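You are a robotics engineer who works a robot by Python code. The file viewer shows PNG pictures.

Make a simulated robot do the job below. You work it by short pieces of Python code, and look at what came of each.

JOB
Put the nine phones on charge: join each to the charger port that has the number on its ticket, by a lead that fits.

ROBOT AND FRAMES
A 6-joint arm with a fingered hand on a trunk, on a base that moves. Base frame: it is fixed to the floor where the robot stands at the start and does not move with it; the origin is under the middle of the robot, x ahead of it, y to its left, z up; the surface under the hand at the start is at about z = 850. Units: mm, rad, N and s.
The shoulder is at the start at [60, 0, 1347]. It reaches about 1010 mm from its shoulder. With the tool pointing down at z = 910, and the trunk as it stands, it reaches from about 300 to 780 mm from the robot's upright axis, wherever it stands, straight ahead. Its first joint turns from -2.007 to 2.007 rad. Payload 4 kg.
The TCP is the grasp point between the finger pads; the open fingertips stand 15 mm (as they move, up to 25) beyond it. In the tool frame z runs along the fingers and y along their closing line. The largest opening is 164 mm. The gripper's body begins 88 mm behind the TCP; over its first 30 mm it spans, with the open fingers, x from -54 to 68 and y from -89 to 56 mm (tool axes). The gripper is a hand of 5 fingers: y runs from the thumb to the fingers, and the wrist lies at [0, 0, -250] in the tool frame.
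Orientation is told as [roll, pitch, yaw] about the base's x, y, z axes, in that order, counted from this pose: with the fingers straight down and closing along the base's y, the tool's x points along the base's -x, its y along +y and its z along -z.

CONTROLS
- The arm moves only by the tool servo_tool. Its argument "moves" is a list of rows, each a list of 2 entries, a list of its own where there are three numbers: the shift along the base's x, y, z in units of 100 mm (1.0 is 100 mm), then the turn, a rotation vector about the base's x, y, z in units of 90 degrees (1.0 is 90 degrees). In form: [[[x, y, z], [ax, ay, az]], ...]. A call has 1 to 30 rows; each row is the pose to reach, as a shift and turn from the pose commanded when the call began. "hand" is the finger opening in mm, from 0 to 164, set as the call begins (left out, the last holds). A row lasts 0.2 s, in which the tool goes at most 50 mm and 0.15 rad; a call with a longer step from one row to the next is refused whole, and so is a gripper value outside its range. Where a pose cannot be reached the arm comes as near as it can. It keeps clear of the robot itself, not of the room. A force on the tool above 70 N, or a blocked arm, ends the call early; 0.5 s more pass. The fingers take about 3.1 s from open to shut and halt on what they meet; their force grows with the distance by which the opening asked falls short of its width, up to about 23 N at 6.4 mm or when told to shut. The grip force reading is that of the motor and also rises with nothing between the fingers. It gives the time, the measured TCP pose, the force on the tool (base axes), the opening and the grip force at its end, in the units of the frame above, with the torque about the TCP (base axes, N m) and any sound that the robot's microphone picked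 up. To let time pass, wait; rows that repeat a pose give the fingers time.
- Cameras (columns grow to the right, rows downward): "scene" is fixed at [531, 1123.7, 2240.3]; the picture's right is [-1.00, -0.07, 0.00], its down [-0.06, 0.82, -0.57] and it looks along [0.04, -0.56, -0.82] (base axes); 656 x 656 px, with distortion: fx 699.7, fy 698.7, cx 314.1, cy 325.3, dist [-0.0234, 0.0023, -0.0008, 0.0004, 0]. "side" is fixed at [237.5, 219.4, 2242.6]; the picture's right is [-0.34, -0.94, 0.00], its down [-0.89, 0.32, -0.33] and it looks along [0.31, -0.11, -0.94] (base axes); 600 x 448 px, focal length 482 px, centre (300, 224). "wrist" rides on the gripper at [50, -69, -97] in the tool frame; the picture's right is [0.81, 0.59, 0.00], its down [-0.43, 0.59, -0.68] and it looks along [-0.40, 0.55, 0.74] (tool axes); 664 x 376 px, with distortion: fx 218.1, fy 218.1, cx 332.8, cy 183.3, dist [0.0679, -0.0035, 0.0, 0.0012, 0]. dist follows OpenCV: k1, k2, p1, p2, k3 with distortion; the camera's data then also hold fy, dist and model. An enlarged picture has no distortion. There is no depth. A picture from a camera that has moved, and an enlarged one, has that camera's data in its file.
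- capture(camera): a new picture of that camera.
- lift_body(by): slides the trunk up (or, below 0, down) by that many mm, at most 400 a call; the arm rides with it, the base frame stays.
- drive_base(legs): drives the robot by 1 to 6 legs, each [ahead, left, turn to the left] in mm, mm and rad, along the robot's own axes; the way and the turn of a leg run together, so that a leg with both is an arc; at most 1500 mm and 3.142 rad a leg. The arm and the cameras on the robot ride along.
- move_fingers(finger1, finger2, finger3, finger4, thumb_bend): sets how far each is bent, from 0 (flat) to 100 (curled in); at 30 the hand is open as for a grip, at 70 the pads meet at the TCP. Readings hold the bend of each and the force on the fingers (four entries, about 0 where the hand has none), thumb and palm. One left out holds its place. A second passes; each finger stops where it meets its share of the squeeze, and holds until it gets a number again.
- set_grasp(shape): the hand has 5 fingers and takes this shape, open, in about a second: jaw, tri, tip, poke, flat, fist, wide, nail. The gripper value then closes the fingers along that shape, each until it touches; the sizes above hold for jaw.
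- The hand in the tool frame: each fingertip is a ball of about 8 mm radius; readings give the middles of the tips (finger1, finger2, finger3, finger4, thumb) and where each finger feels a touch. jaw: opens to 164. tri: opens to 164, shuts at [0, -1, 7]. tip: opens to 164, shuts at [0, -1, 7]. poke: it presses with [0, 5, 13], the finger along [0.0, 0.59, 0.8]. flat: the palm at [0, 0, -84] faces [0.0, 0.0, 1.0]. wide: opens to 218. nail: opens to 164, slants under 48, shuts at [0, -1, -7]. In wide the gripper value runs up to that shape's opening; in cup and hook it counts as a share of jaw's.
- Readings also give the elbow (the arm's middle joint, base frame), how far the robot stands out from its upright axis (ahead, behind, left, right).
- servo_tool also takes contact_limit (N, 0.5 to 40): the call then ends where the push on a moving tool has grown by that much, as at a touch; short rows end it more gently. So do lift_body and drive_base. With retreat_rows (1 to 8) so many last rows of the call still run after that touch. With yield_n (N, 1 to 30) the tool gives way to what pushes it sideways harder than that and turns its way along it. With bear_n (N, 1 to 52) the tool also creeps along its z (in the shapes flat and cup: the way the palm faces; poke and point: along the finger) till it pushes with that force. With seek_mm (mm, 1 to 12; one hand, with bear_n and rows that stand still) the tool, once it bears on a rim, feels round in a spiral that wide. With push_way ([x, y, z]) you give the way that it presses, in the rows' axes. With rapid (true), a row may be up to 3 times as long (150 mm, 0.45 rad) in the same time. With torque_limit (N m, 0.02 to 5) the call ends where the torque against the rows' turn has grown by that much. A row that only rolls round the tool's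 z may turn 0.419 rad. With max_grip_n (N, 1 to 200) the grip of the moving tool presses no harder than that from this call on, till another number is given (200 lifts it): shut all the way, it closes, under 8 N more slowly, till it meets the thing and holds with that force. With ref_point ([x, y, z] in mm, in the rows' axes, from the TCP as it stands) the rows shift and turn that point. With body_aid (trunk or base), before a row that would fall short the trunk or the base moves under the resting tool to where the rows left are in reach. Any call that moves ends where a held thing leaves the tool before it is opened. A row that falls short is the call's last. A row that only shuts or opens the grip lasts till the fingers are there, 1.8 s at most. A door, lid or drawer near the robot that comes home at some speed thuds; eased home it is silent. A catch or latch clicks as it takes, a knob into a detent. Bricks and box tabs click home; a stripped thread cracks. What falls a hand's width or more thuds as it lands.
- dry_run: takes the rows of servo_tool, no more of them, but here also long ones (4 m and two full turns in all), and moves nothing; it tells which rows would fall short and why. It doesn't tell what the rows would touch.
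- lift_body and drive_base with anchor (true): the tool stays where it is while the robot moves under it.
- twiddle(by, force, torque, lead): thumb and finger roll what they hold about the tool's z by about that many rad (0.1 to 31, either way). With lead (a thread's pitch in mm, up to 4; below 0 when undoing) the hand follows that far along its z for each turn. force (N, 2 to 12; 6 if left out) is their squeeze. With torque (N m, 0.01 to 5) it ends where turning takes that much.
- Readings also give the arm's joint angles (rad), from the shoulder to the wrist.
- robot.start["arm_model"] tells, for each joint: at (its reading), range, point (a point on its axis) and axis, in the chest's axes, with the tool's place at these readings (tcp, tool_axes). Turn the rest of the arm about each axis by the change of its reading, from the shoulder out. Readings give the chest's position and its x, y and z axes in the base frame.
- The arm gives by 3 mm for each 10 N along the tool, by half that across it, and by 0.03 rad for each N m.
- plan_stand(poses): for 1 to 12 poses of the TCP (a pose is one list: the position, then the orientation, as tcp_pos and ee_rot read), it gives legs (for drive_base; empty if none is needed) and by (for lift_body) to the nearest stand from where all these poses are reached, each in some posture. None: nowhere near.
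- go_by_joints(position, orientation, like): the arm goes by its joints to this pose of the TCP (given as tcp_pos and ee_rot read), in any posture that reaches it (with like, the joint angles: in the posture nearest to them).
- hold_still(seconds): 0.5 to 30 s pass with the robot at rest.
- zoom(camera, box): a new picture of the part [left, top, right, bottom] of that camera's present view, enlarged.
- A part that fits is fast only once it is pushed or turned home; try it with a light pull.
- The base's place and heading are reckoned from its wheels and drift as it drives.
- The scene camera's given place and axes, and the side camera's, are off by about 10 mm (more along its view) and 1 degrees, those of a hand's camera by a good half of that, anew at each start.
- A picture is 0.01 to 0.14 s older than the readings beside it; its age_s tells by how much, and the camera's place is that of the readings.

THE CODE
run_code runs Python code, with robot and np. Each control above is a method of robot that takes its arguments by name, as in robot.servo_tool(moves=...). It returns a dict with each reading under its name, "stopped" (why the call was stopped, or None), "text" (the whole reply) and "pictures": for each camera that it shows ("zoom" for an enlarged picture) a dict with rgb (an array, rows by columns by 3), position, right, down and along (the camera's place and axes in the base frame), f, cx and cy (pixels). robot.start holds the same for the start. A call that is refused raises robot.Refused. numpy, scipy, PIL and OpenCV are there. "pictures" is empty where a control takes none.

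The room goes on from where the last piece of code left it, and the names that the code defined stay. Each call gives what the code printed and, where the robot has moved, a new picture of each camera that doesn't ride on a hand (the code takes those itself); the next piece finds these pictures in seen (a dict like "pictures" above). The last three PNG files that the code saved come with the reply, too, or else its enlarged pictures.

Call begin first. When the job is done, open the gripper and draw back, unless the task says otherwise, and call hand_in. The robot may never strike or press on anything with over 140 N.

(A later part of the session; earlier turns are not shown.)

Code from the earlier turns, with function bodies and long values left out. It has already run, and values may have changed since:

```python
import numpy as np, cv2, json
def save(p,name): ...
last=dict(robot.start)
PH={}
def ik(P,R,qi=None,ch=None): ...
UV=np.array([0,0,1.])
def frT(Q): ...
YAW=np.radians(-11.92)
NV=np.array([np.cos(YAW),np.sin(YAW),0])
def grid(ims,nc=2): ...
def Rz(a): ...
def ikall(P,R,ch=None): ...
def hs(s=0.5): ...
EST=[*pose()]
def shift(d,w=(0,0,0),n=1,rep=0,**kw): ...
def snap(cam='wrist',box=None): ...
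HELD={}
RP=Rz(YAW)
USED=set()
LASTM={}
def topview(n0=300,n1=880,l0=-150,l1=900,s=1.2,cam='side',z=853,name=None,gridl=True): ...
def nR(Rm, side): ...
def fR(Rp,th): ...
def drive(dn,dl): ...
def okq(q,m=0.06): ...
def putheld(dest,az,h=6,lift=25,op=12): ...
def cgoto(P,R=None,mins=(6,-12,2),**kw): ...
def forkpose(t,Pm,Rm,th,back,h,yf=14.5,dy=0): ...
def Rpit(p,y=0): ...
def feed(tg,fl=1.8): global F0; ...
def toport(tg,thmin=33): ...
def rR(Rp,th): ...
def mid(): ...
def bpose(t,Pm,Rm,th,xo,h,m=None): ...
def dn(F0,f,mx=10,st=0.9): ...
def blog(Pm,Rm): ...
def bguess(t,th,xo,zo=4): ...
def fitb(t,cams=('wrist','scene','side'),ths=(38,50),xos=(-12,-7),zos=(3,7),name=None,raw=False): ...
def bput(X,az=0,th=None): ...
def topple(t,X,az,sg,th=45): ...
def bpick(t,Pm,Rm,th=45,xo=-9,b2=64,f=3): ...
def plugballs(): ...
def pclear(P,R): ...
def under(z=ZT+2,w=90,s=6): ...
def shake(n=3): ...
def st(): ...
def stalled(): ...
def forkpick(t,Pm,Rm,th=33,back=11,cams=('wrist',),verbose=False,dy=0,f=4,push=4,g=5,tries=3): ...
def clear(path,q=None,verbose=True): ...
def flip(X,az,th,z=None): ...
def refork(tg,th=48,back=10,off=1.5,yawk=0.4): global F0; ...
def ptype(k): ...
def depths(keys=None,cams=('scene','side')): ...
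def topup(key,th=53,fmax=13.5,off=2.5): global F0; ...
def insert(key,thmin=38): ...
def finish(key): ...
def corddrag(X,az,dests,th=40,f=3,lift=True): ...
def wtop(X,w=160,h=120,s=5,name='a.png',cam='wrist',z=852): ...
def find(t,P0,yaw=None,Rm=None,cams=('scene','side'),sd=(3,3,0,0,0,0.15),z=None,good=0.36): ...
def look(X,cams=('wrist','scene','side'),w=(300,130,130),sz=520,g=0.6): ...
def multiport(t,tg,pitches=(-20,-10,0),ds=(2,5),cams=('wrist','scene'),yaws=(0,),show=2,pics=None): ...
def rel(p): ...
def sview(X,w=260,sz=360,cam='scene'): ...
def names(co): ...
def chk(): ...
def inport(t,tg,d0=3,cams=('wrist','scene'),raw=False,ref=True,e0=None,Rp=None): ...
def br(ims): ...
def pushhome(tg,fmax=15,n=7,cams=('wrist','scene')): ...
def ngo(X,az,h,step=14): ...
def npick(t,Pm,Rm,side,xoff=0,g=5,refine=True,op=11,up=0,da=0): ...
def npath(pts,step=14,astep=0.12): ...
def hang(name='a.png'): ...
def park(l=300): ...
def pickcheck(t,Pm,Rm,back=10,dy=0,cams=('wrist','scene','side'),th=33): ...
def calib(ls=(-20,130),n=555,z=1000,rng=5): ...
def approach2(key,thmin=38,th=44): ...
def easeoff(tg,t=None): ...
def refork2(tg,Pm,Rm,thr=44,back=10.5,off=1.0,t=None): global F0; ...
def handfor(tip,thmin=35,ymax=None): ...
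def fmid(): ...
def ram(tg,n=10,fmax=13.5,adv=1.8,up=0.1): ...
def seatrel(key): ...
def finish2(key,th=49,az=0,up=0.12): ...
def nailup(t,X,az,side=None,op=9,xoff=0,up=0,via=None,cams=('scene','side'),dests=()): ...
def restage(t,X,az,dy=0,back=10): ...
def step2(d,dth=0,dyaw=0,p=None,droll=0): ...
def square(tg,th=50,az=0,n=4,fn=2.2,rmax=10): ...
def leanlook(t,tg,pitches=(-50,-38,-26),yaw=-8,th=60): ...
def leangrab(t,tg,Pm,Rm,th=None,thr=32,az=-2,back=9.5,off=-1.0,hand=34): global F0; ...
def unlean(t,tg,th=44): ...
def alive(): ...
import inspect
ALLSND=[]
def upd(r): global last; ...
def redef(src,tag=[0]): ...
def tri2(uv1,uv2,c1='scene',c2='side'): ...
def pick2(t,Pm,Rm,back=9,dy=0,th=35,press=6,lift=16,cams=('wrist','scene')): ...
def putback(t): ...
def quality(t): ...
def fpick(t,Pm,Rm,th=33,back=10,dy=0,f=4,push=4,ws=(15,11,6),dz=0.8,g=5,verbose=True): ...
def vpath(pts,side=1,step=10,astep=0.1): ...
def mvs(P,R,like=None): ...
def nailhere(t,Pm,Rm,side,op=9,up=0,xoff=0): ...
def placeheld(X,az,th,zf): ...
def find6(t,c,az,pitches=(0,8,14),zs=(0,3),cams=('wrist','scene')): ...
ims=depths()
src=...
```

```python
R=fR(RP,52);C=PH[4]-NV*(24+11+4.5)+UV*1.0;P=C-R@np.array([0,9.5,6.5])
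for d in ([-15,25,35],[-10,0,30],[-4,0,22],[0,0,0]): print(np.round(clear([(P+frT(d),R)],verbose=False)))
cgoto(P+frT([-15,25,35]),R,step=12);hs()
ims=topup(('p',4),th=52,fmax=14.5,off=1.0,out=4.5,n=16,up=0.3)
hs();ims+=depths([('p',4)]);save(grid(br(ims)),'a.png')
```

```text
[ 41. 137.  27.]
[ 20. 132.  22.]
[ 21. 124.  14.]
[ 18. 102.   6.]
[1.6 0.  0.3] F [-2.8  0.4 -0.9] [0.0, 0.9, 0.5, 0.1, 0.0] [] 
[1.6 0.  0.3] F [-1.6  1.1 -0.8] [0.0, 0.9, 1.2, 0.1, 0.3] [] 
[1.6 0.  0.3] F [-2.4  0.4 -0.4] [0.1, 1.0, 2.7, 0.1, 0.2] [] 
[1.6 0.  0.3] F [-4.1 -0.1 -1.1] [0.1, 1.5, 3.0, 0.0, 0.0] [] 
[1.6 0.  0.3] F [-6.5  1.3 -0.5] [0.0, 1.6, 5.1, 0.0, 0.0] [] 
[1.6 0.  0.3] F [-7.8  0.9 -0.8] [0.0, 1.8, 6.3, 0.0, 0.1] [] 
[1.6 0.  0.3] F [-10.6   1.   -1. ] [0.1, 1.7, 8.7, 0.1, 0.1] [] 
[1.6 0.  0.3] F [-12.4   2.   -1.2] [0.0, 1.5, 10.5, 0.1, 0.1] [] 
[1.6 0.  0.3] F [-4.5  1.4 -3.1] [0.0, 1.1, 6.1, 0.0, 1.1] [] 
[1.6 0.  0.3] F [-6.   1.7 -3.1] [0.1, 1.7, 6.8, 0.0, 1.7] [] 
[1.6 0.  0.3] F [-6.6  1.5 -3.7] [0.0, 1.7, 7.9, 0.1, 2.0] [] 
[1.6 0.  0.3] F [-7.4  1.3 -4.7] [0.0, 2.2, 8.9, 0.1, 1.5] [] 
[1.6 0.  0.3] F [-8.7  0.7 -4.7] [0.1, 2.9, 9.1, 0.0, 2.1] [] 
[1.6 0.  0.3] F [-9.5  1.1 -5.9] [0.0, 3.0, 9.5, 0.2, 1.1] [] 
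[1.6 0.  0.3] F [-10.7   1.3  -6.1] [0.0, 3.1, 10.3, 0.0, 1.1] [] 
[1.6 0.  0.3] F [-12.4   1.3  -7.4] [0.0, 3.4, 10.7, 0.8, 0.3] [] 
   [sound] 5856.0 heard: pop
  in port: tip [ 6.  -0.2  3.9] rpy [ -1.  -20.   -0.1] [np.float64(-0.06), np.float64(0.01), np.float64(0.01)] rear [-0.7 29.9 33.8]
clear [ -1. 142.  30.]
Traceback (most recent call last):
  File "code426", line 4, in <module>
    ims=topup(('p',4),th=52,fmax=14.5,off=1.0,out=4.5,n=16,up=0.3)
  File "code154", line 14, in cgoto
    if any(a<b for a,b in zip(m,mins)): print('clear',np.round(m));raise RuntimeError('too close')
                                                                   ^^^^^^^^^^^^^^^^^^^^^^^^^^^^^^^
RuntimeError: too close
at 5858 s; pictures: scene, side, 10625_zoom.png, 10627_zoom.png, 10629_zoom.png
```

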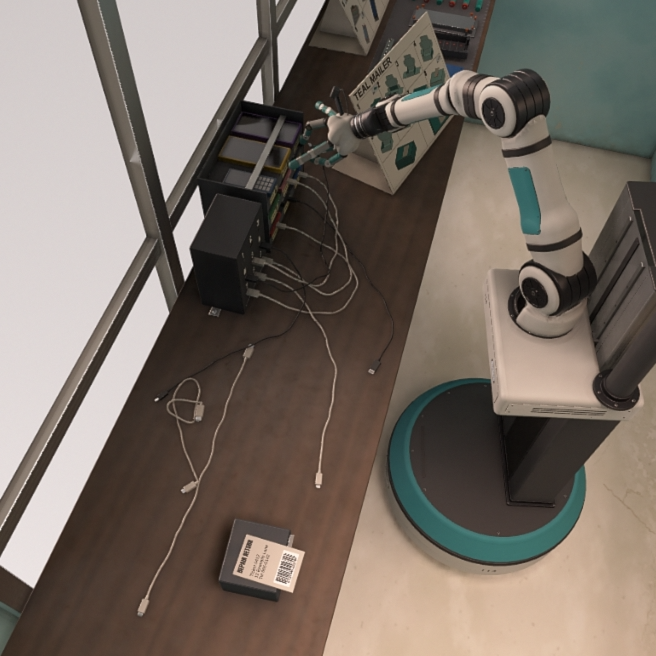

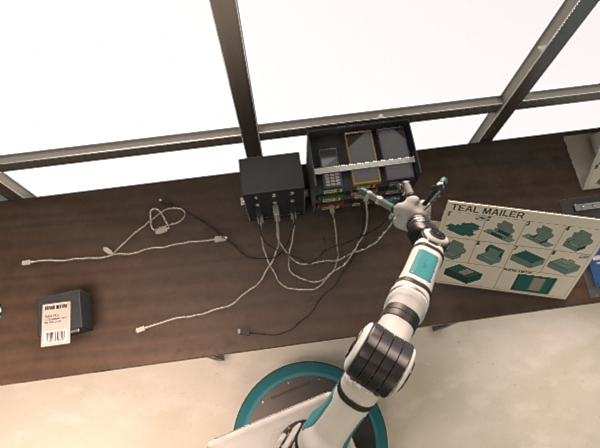

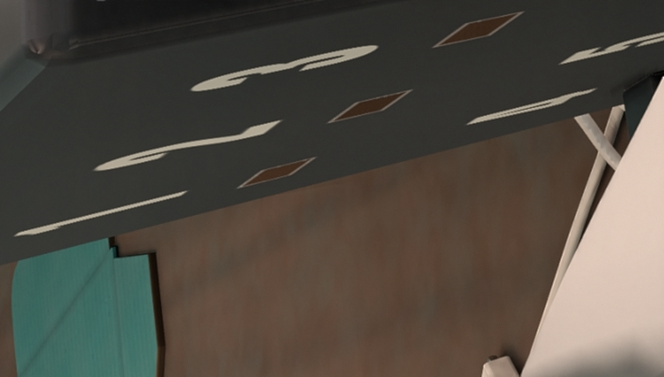

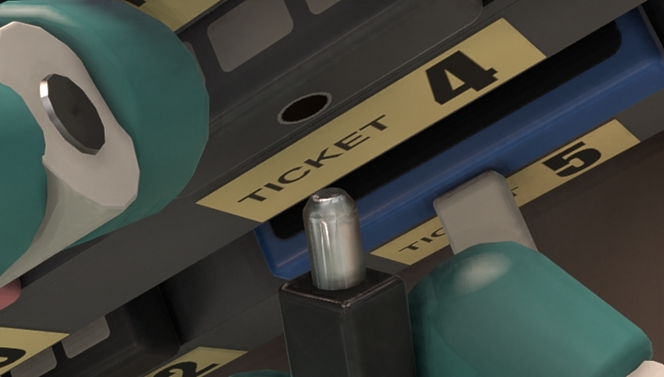

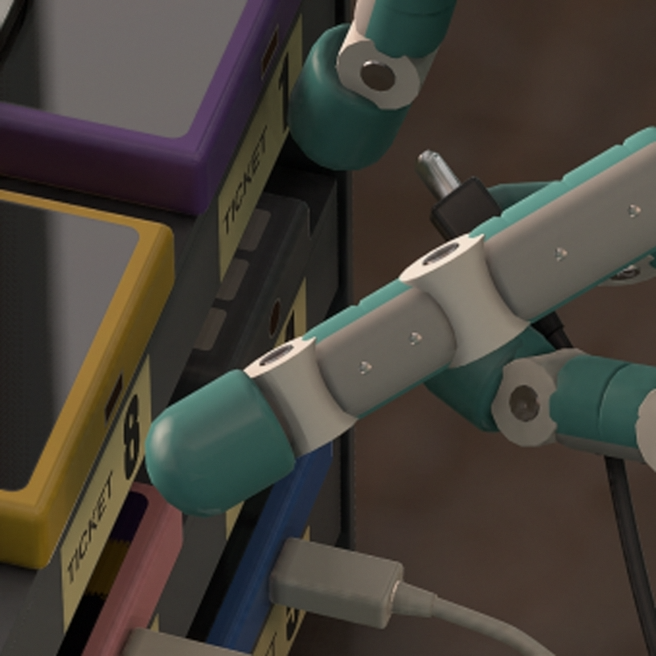

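```python
USED.discard(('p',4));print(last['text'])
c=EST[0]+EST[1]@[0,18,5]
save(np.hstack(look(c,w=(376,600,440),sz=600)),'a.png');save(snap('wrist'),'b.png')
```

```text
time: 5857.6
tcp_pos: [633.4, -210.1, 1005.9]
ee_rot: [-0.907, 0.001, 1.374]
wrist_force: [-1.2, 0.2, -0.5]
mean force: [0.19, -0.36, -0.11]
ft_torque: [0.01, 0.01, -0.01]
grip_width: 30.7
finger_force: 0.1
shape: tri
bend: [0.0, 63.0, 63.0, 0.0, 62.0]
finger forces: [0.1, 0.1, 0.1, 0.0, 0.0, 0.0]
fingertips: [[112.8, -35.4, -11.0], [13.9, 18.8, 7.4], [-12.7, 18.1, 5.4], [-112.0, -36.7, -10.2], [0.1, -23.5, 5.7]]
joint angles: [0.937, 0.571, 0.0, 1.752, -1.644, -0.536, -1.969]
elbow: [237.1, 84.8, 1405.6]
trunk travel left (down, up): [-661.0, 329.0]
robot x, y, heading: [39.0, 257.3, 0.038]
stands out: [628.0, 333.0, 318.0, 612.0]
chest position: [41.3, 254.9, 1131.9]
chest axes: [[0.9993, 0.0384, -0.001], [-0.0384, 0.9993, 0.0008], [0.001, -0.0008, 1.0]]
at 5858 s; pictures: a.png, b.png
```

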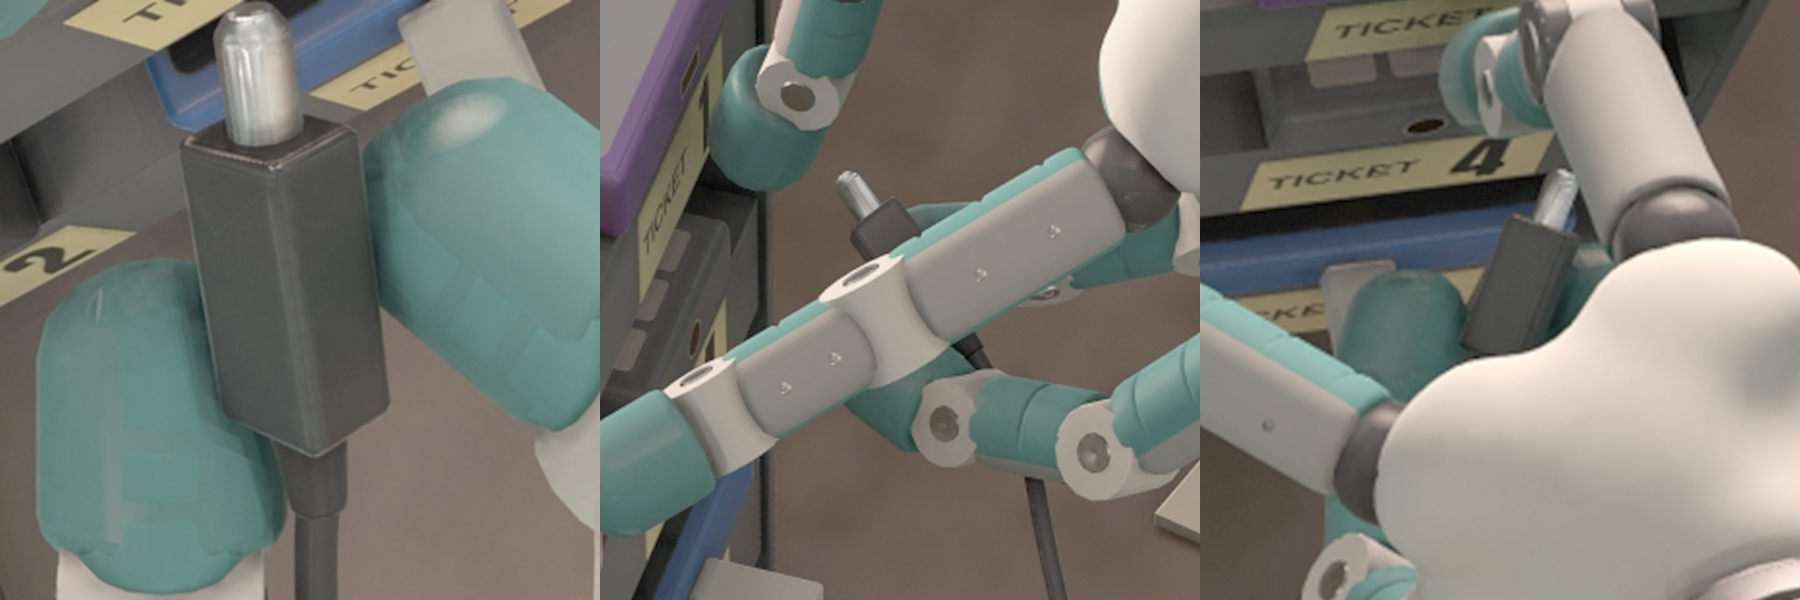

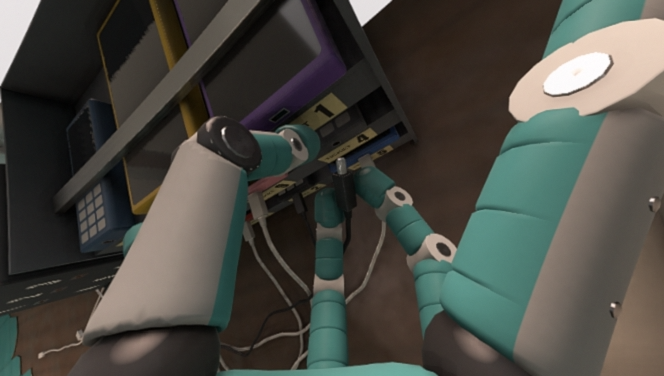

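```python
ims=[]
for w in (25,19,13,7):
    shift([0,0,0],rep=1,hand=w,g=0,max_grip_n=5);hs();st();print(last['finger forces'])
    ims+=look(EST[0]+EST[1]@[0,10,5],cams=('wrist',),w=(376,),sz=400)
    if stalled() and last['finger forces'][4]>1: break
ims+=look(EST[0]+EST[1]@[0,10,5],cams=('scene','side'),w=(500,440),sz=400)
save(grid(ims,3),'a.png')
```

```text
[0.0, 64.0, 64.0, 0.0, 64.0] [[12.2, 15.7, 5.6], [-12.4, 15.6, 7.7]] [0.0, -21.2, 5.9] [0.0, 0.0] 0.0 25.0
[0.0, 0.0, 0.0, 0.1, 0.1, 0.0]
    [3.0, 65.0, 66.0, 0.0, 65.0] [[9.8, 13.7, 6.4], [-9.8, 13.9, 6.4]] [-0.1, -18.0, 7.8] [0.0, 0.0] 0.1 19.3
[0.1, 0.0, 0.0, 0.0, 0.0, 0.0]
    [0.0, 67.0, 67.0, 0.0, 67.0] [[7.8, 12.0, 7.5], [-8.8, 11.5, 7.9]] [-0.1, -15.4, 6.6] [0.0, 0.1] 0.1 13.4
[0.1, 0.0, 0.1, 0.0, 0.1, 0.0]
    [3.0, 68.0, 68.0, 0.0, 68.0] [[6.4, 8.6, 6.8], [-6.8, 8.6, 6.9]] [-0.7, -11.2, 7.3] [0.0, 0.1] 0.1 6.3
[0.1, 0.0, 0.1, 0.1, 0.0, 0.1]
at 5865 s; pictures: scene, side, a.png
```

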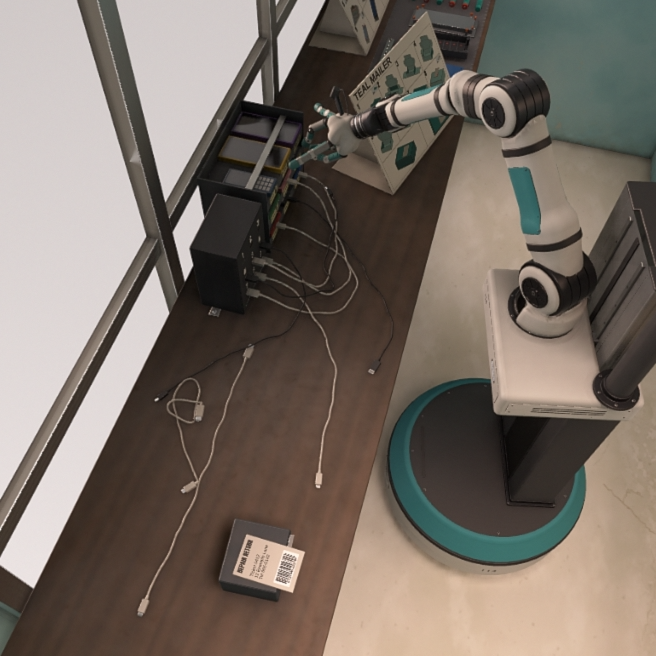

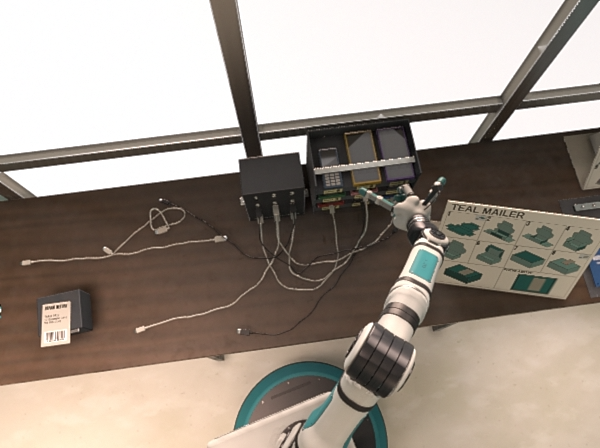

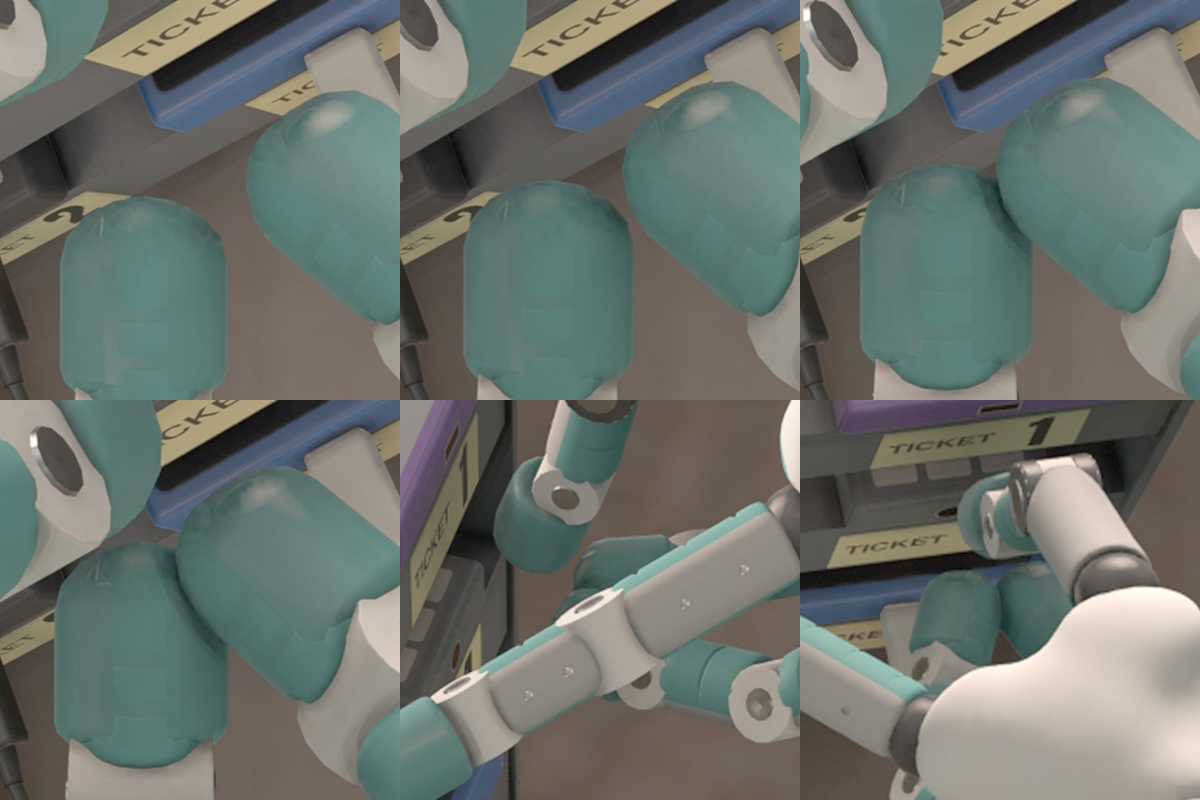

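```python
HELD.clear();print(ALLSND)
cgoto(EST[0]+frT([-20,50,25]),step=12);cgoto(frT([520,330,1100]),step=25);hs()
a=topview(400,740,-200,380,s=1.4,cam='scene');b=topview(400,740,-200,380,s=1.4,cam='side');save(np.hstack([a,b]),'a.png')
a=wtop((600,-50),w=200,h=150,s=4,name=None,cam='scene');b=wtop((600,-50),w=200,h=150,s=4,name=None,cam='side');save(np.hstack([a,b]),'b.png')
```

```text
[(5301.7, 'heard: snap'), (5797.1, 'heard: snap'), (5856.0, 'heard: pop')]
goto err 57.5 0.016 time: 5870.8
tcp_pos: [585.8, 164.7, 1092.5]
ee_rot: [-0.902, -0.005, 1.387]
wrist_force: [-0.9, 0.2, 0.1]
ft_torque: [0.02, 0.0, -0.01]
grip_width: 6.3
finger_force: 0.1
shape: tri
bend: [0.0, 68.0,
at 5871 s; pictures: scene, side, a.png, b.png
```

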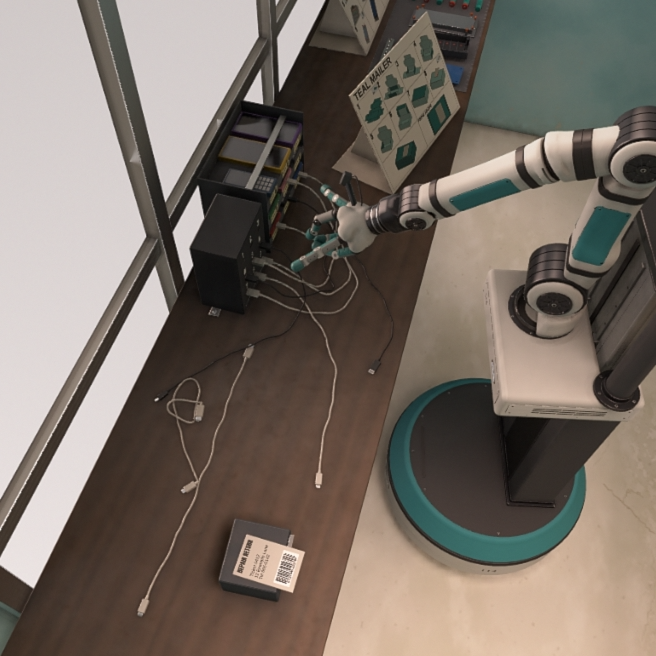

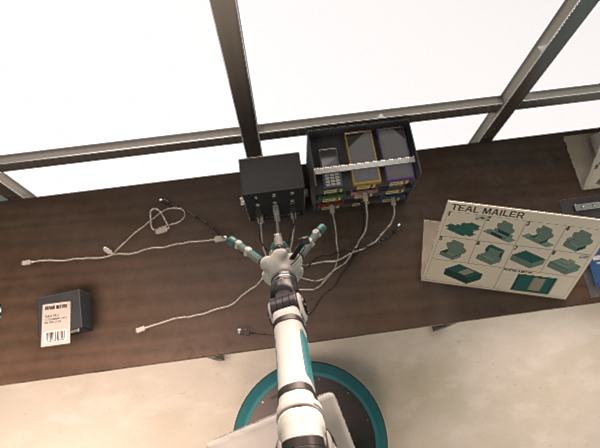

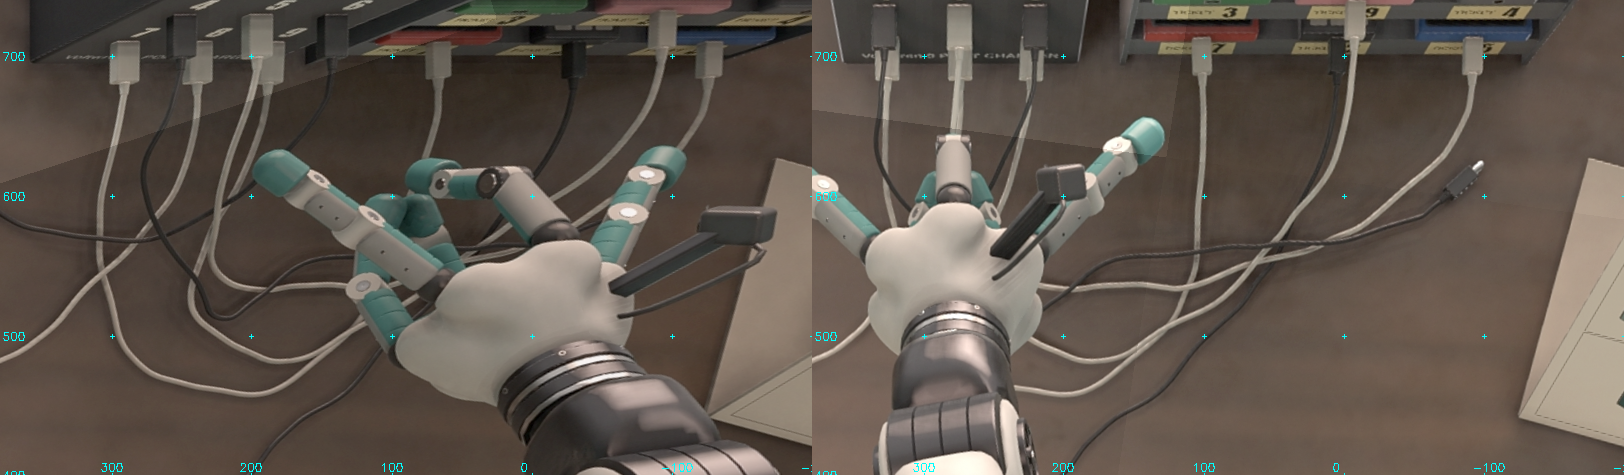

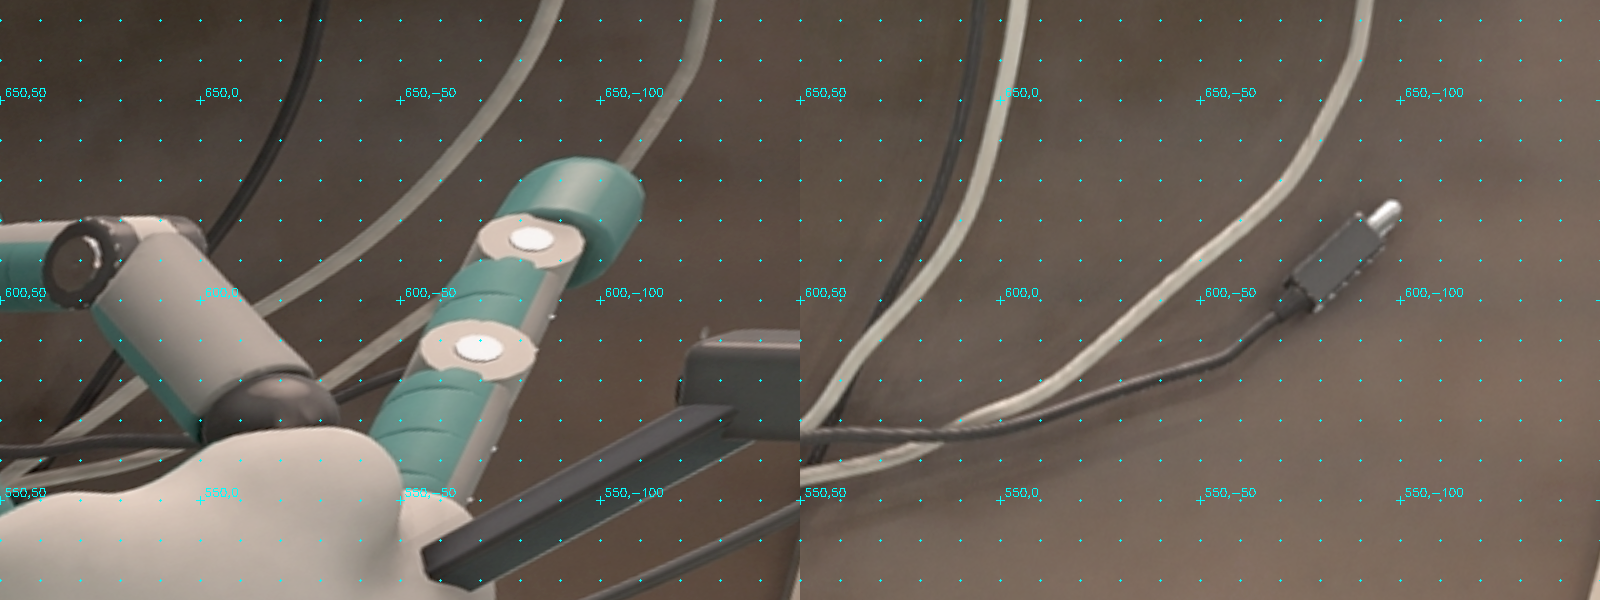

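```python
Pm,Rm,ims=find('B',frT([610,-84,854.7]),yaw=YAW+np.radians(-42),cams=('side',),sd=(2,2,0,0,0,0.08))
for side in (1,-1):
    R=nR(Rm,side);qs=ikall(Pm+[0,0,75],R);print(side,[q.round(2) for q in qs])
    for h in (150,75,5): print('  ',h,np.round(clear([(Pm+[0,0,h],R)],q=qs[0],verbose=False)))
    qq=qs[0]
    for X,az in [((480,100),-60),((400,280),-120),((360,240),-60),((460,235),0)]:
        qq,e=ik(frT([X[0],X[1],950]),nR(RP@Rz(np.radians(az)),side),qq);print('   ',qq.round(2),round(e,2),okq(qq,0.02))
save(grid(br(ims)),'a.png')
```

```text
find B [608.5  -83.   854.75] [  0.    0.  -47.3] 0.34 9
1 [array([ 0.8 ,  0.85,  0.  ,  1.21, -0.  ,  1.08,  1.84])]
   150 [ 27. 138.  -9.]
   75 [ 34.  63. -16.]
   5 [ 25.  -7. -16.]
    [ 0.61  0.33  0.    2.01 -0.    0.8   2.25] 0.0 True
    [0.42 0.04 0.   2.47 0.45 0.59 3.  ] 59.43 False
    [ 0.33 -0.03  0.    2.48 -0.    0.7   2.52] 0.0 True
    [ 0.32  0.21  0.    2.18 -0.    0.75  1.49] 0.0 True
-1 [array([ 0.8 ,  0.85,  0.  ,  1.21, -0.  ,  1.08, -1.3 ])]
   150 [ 27. 138.  24.]
   75 [34. 63. 24.]
   5 [25. -7. -8.]
    [ 0.61  0.33  0.    2.01 -0.    0.8  -0.9 ] 0.0 True
    [ 0.21  0.07  0.    2.36 -0.    0.71  0.55] 0.0 True
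    [ 0.33 -0.03  0.    2.48 -0.    0.7  -0.62] 0.0 True
    [ 0.32  0.21  0.    2.18 -0.    0.75 -1.66] 0.0 True
at 5871 s; pictures: a.png
```

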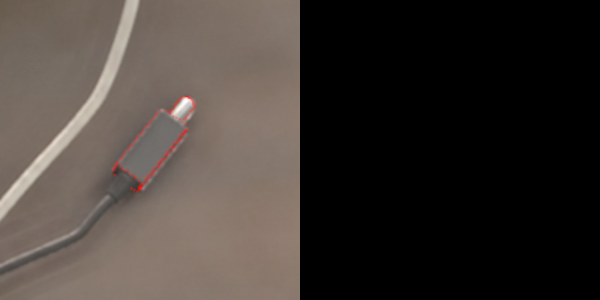

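```python
upd(robot.set_grasp(shape='nail'));shift([0,0,0],rep=2,hand=20);hs()
for da in (0,10,20,28,36):
    row=[]
    for xo in (0,-5):
        R=nR(Rm@Rz(np.radians(da)),-1);P=Pm+Rm[:,0]*xo;q=ikall(P+[0,0,75],R)[0]
        row.append(np.round(clear([(P+[0,0,h],R) for h in (-3,20,50,90,150)],q=q,verbose=False)))
    print(da,row)
save(snap('wrist'),'a.png')
```

```text
0 [array([23., -1., -6.]), array([25., -1., -2.])]
10 [array([21., -1., -0.]), array([22., -1.,  5.])]
20 [array([ 9., -1.,  8.]), array([12., -1., 13.])]
28 [array([-1., -1.,  3.]), array([ 2., -1.,  1.])]
36 [array([-3., -1., -9.]), array([ -3.,  -1., -10.])]
at 5876 s; pictures: scene, side, a.png
```

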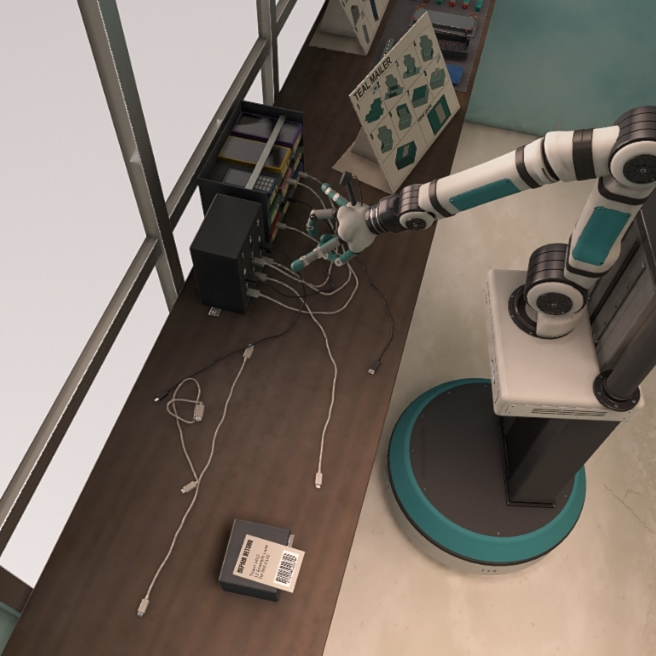

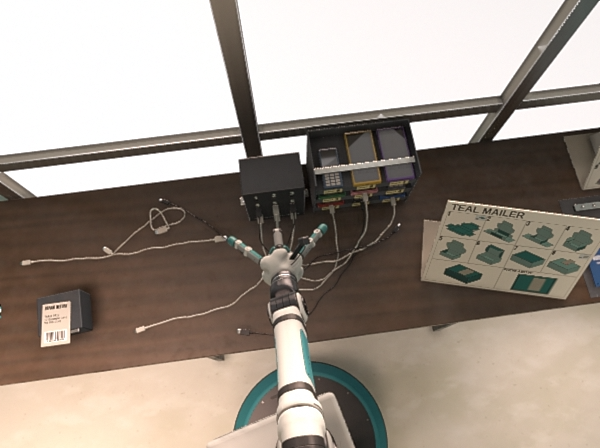

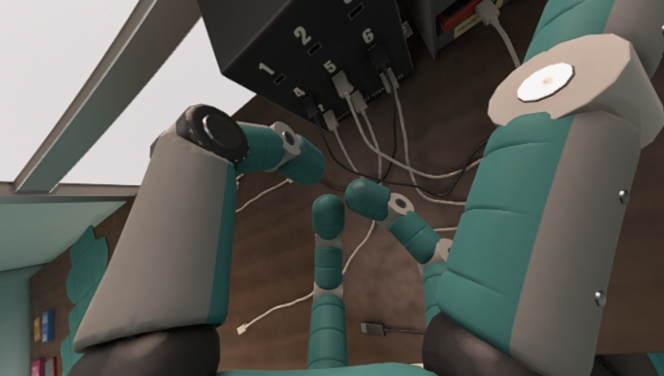

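```python
R=nR(Rm@Rz(np.radians(16)),-1);q=ikall(Pm+[0,0,75],R)[0];qv,e=ik(frT([500,130,1080]),R,q)
mvs(frT([500,130,1080]),R,like=qv);cgoto(frT([540,-10,1020]),R,step=20);cgoto(Pm+[0,0,130],R,step=12);cgoto(Pm+[0,0,70],R,step=12);hs()
Pm,Rm,ims=find('B',Pm,Rm=Rm,cams=('wrist',),sd=(2.5,2.5,0,0,0,0.06),good=0.28);save(grid(br(ims)),'b.png')
if LASTM['fsc']>0.25:
    Pm,Rm=npick('B',Pm,Rm,-1,xoff=-1.5,da=16,op=10,refine=False,up=1);hs();print(last['grip_width'],last['finger forces'])
    save(np.hstack(look(EST[0]-[0,0,10],w=(376,500,440))),'a.png')
```

```text
find B [610.96 -83.13 854.75] [  0.    0.  -45.9] 0.31 2
down [611.1 -81.1 848.9] [0.0, 0.5, 0.3, 0.0, 0.9, 0.0]
held 9.1 [0.1, 2.8, 3.0, 0.0, 5.3, 0.1] None
9.1 [0.0, 3.0, 3.0, 0.0, 5.4, 0.0]
at 5903 s; pictures: scene, side, b.png, a.png
```

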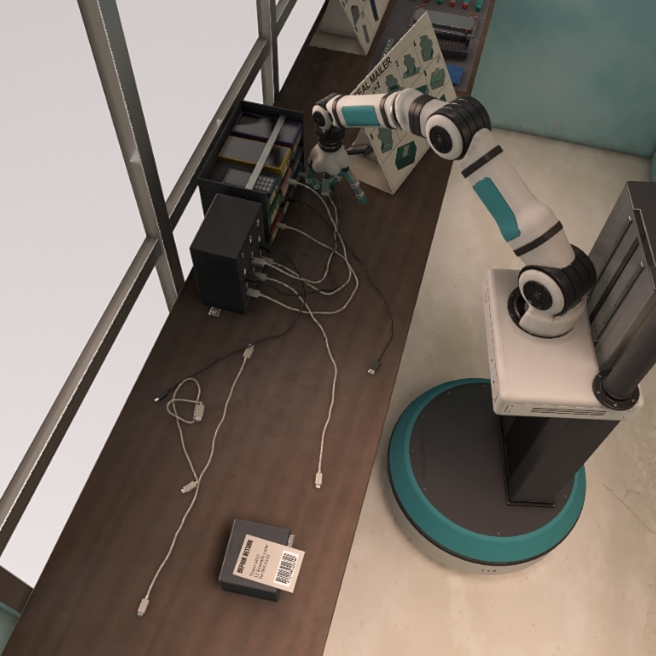

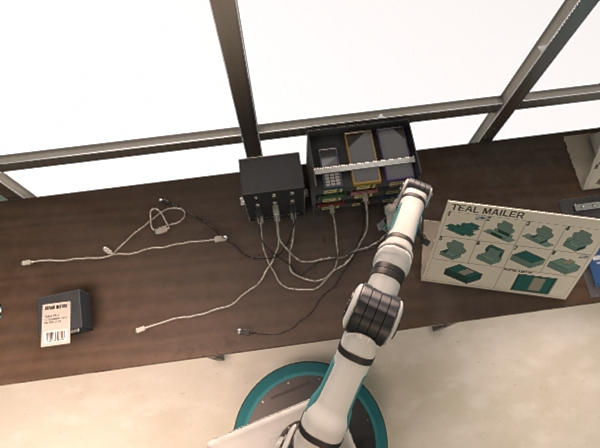

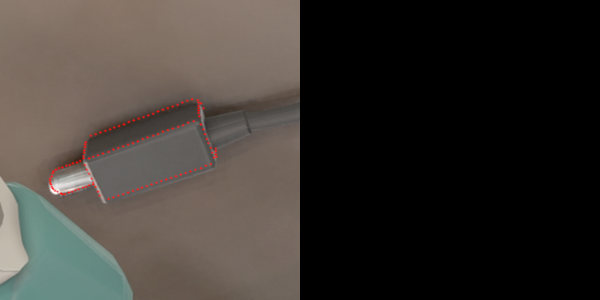

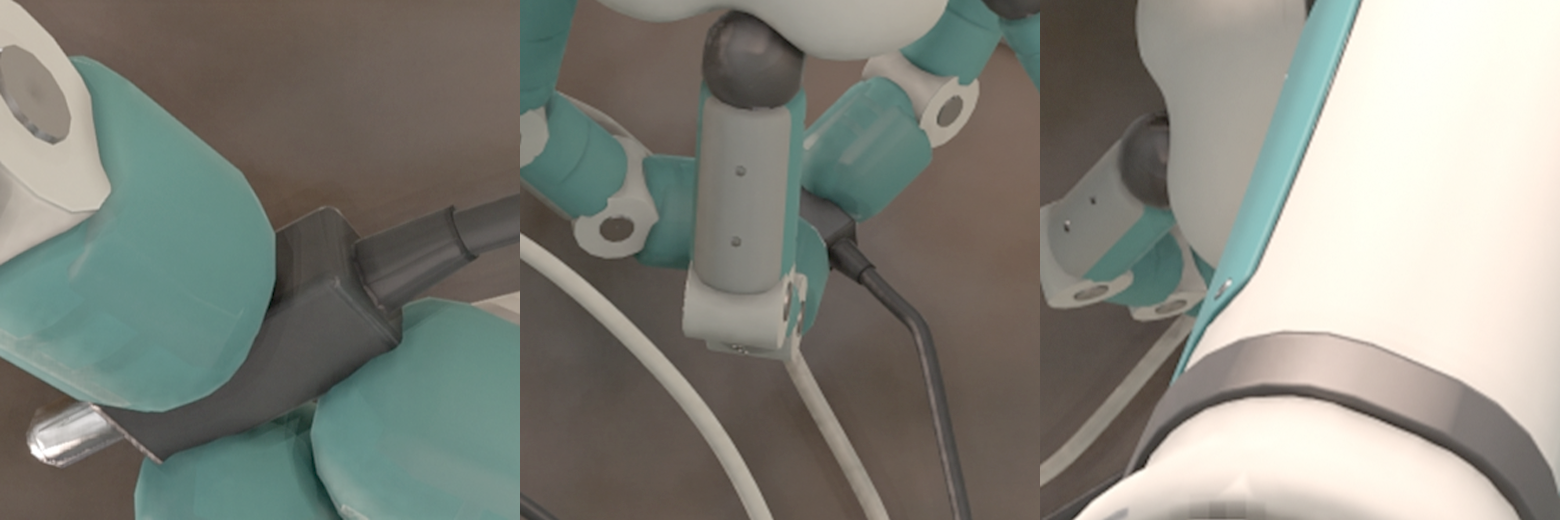

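```python
npath([((595,-65),-32,70),((540,30),-50,150),((440,200),-90,250),((385,310),-120,270)],step=12)
npath([((345,300),-110,190),((340,262),-60,115),((385,235),-15,60),((430,230),-3,32),((462,230),0,24)],step=10)
a=topview(280,600,50,450,s=1.8,cam='scene');b=topview(280,600,50,450,s=1.8,cam='side');save(np.hstack([a,b]),'a.png')
```

```text
npath [ 386.  310. 1120.] [ 0.13 -0.24  0.    2.19  0.01  1.2   0.62] 9.1 [0.0, 2.9, 3.3, 0.1, 5.4] None
npath [462. 230. 874.] [ 0.34  0.38  0.    2.2  -0.    0.56 -1.67] 8.4 [0.0, 2.9, 3.2, 0.0, 5.2] None
at 5925 s; pictures: scene, side, a.png
```

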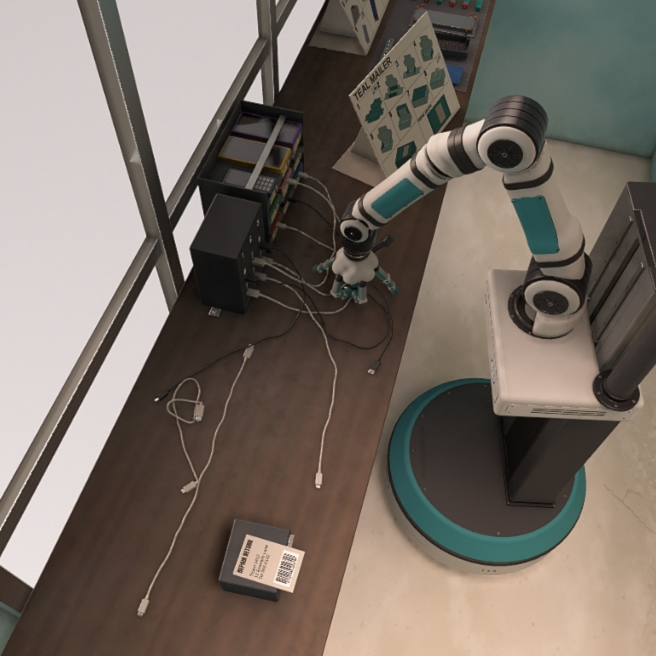

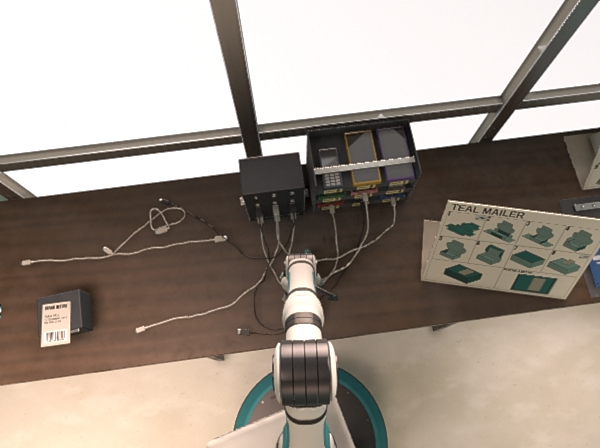

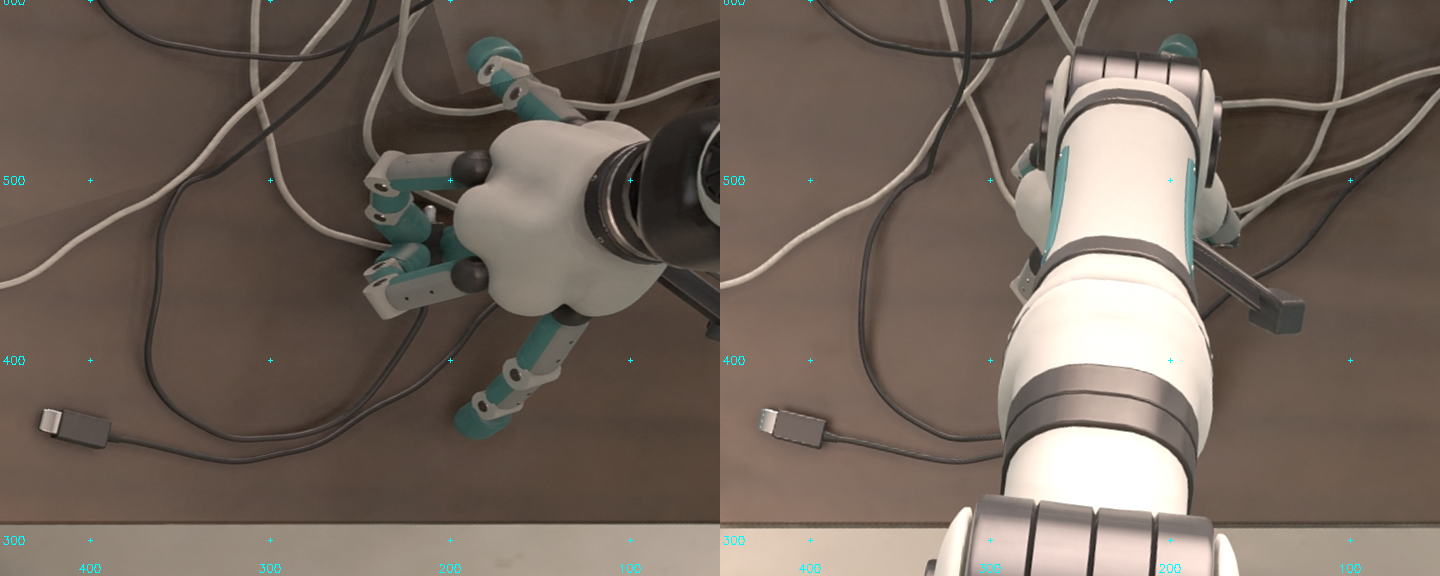

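```python
c,Rp=putheld((468,231),-8,h=1.5,lift=20,op=10)
cgoto(frT([470,120,1060]),step=20);upd(robot.set_grasp(shape='tri'));shift([0,0,0],rep=0,hand=19,max_grip_n=5)
a=wtop((460,230),name=None,cam='scene');b=wtop((460,230),name=None,cam='side');save(np.hstack([a,b]),'a.png')
```

```text
at 5937 s; pictures: scene, side, a.png
```

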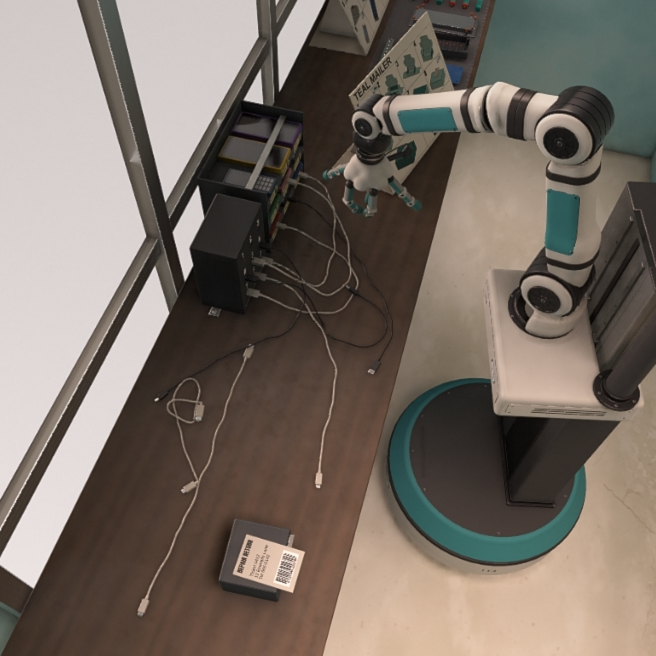

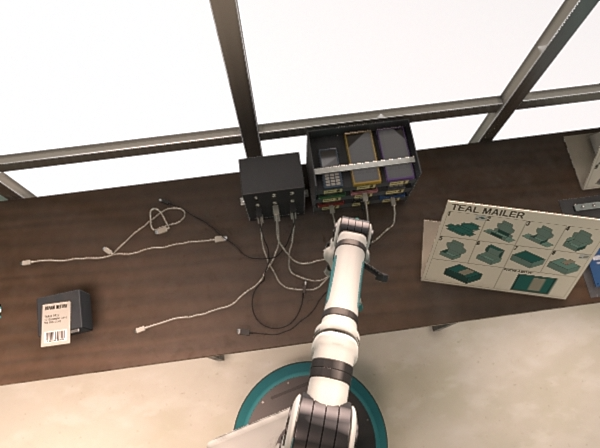

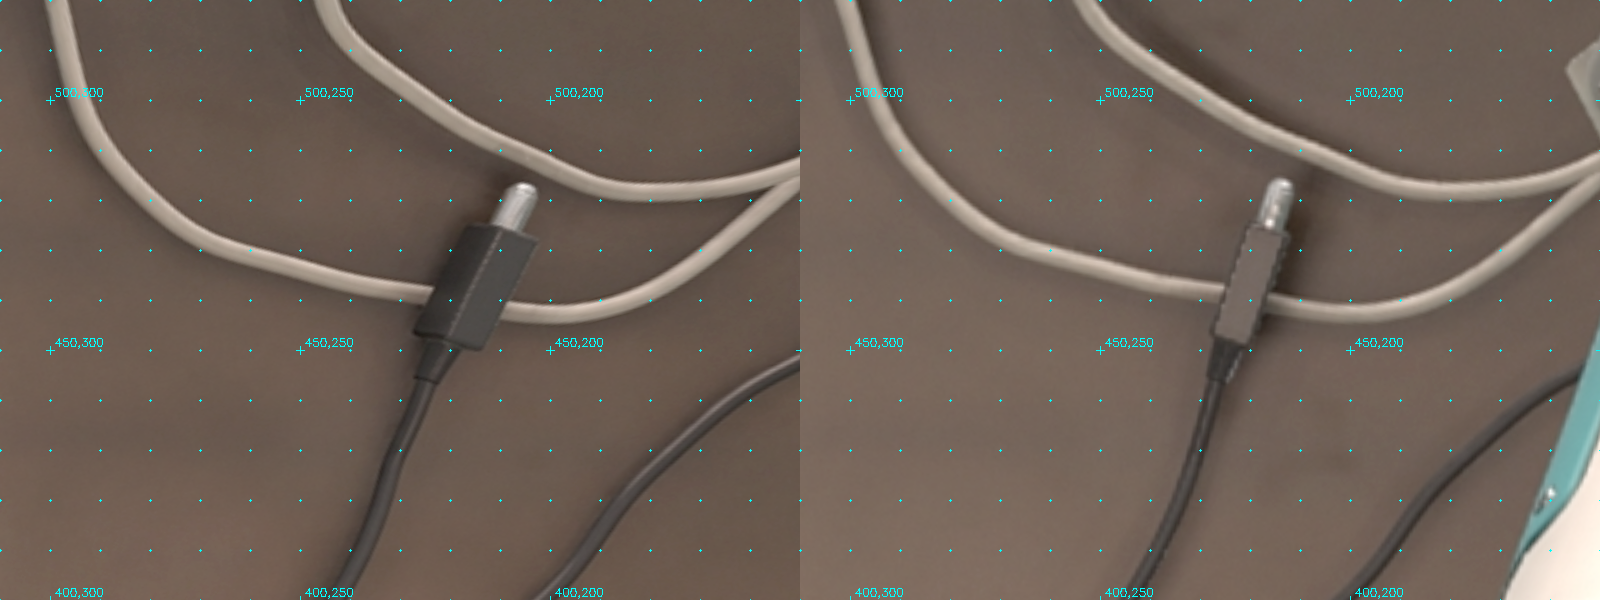

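```python
drive(0,290)
def tofork(P,R):
    q=min(ikall(P,R),key=lambda q:abs(q[4]+1.8)+abs(q[6]+2));print(q.round(2));mvs(P,R,like=q);hs()
tofork(frT([540,300,1060]),fR(RP,52))
calib(ls=(300,170),n=560,z=1040)
c=frT([463,220,854.7]);Rp=RP@Rz(np.radians(-17))
P,R=forkpose('B',c,Rp,35,10,60,dy=6);print(ik(P,R,np.array(last['joint angles'])),ik(P-[0,0,50],R,np.array(last['joint angles'])))
cgoto(P+[0,0,60],R,step=15,astep=0.05);cgoto(P,R,step=15);hs()
Pm,Rm,ims=find('B',c,Rm=Rp,cams=('wrist',),sd=(3,3,0,0,0,0.1),good=0.3)
ok,ims=fpick('B',Pm,Rm,th=35,back=10,f=4,push=2,dy=5);print(ok)
save(grid(br(ims)),'a.png')
```

```text
None [103.5, 530.6, 0.037] [ 476.06  398.83 1057.74] []
[ 0.94  0.11  0.    2.26 -1.56 -0.54 -2.07]
[('c', 1)]
[('c', 3), ('c', 2), ('c', 1)]
4 odo [ 2.35 -4.05 -2.8 ] 5.1 mrad rms 0.62
(array([ 1.09,  0.31,  0.  ,  2.28, -1.69, -0.36, -2.01]), 3.377734595805075e-12) (array([ 1.09,  0.45,  0.  ,  2.27, -1.36, -0.37, -2.36]), 2.660692483930764e-13)
find B [466.66 219.47 854.75] [  0.    0.  -13.5] 0.3 2
find B [466.06 219.26 854.75] [  0.    0.  -15.4] 0.33 2
b [67.0, 67.0, 66.0] f [1.8, 1.5, 2.6] tips [[-16.4, -8.7, 0.6], [-18.9, 9.0, 1.2], [3.7, 2.0, 15.2]] touch [[-13.3, -3.2, 0.9], [-13.8, 5.1, 1.2], [9.2, 4.1, 9.1]] F [ 0.2 -0.4  0.8]
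      w 15.3 2.9
b [67.0, 67.0, 67.0] f [2.8, 2.2, 3.9] tips [[-16.4, -8.7, 0.2], [-19.0, 9.1, 0.9], [3.6, 2.0, 14.8]] touch [[-13.4, -4.4, 0.8], [-13.6, 5.2, 0.9], [9.7, 4.1, 8.2]] F [0.5 0.1 0.6]
      w 14.9 4.7
b [67.0, 67.0, 67.0] f [2.7, 2.4, 4.1] tips [[-16.6, -8.7, 0.0], [-19.1, 9.0, 0.7], [3.5, 2.0, 14.6]] touch [[-13.7, -3.5, -0.1], [-14.0, 4.5, 0.5], [9.3, 3.7, 8.4]] F [ 0.3 -0.5  0.9]
      w 14.9 4.3
    [23.0, 66.0, 67.0, 23.0, 67.0] [[9.3, 12.9, 6.2], [-8.8, 12.1, 5.3]] [0.3, -13.8, 6.3] [2.2, 2.0] 5.5 13.9
[0.16, 0.11]
held [-0.  -9.9 19.1] rear [ 1.8  0.9 14.1] theta 25.0 rel rpy [19.8  0.   8.5] world [18.4 -9.7 -1.6] 0.17
   fingers behind face 13.7, above axis 1.3, side -4.3 [2.2, 2.0]
False
at 5975 s; pictures: scene, side, a.png
```

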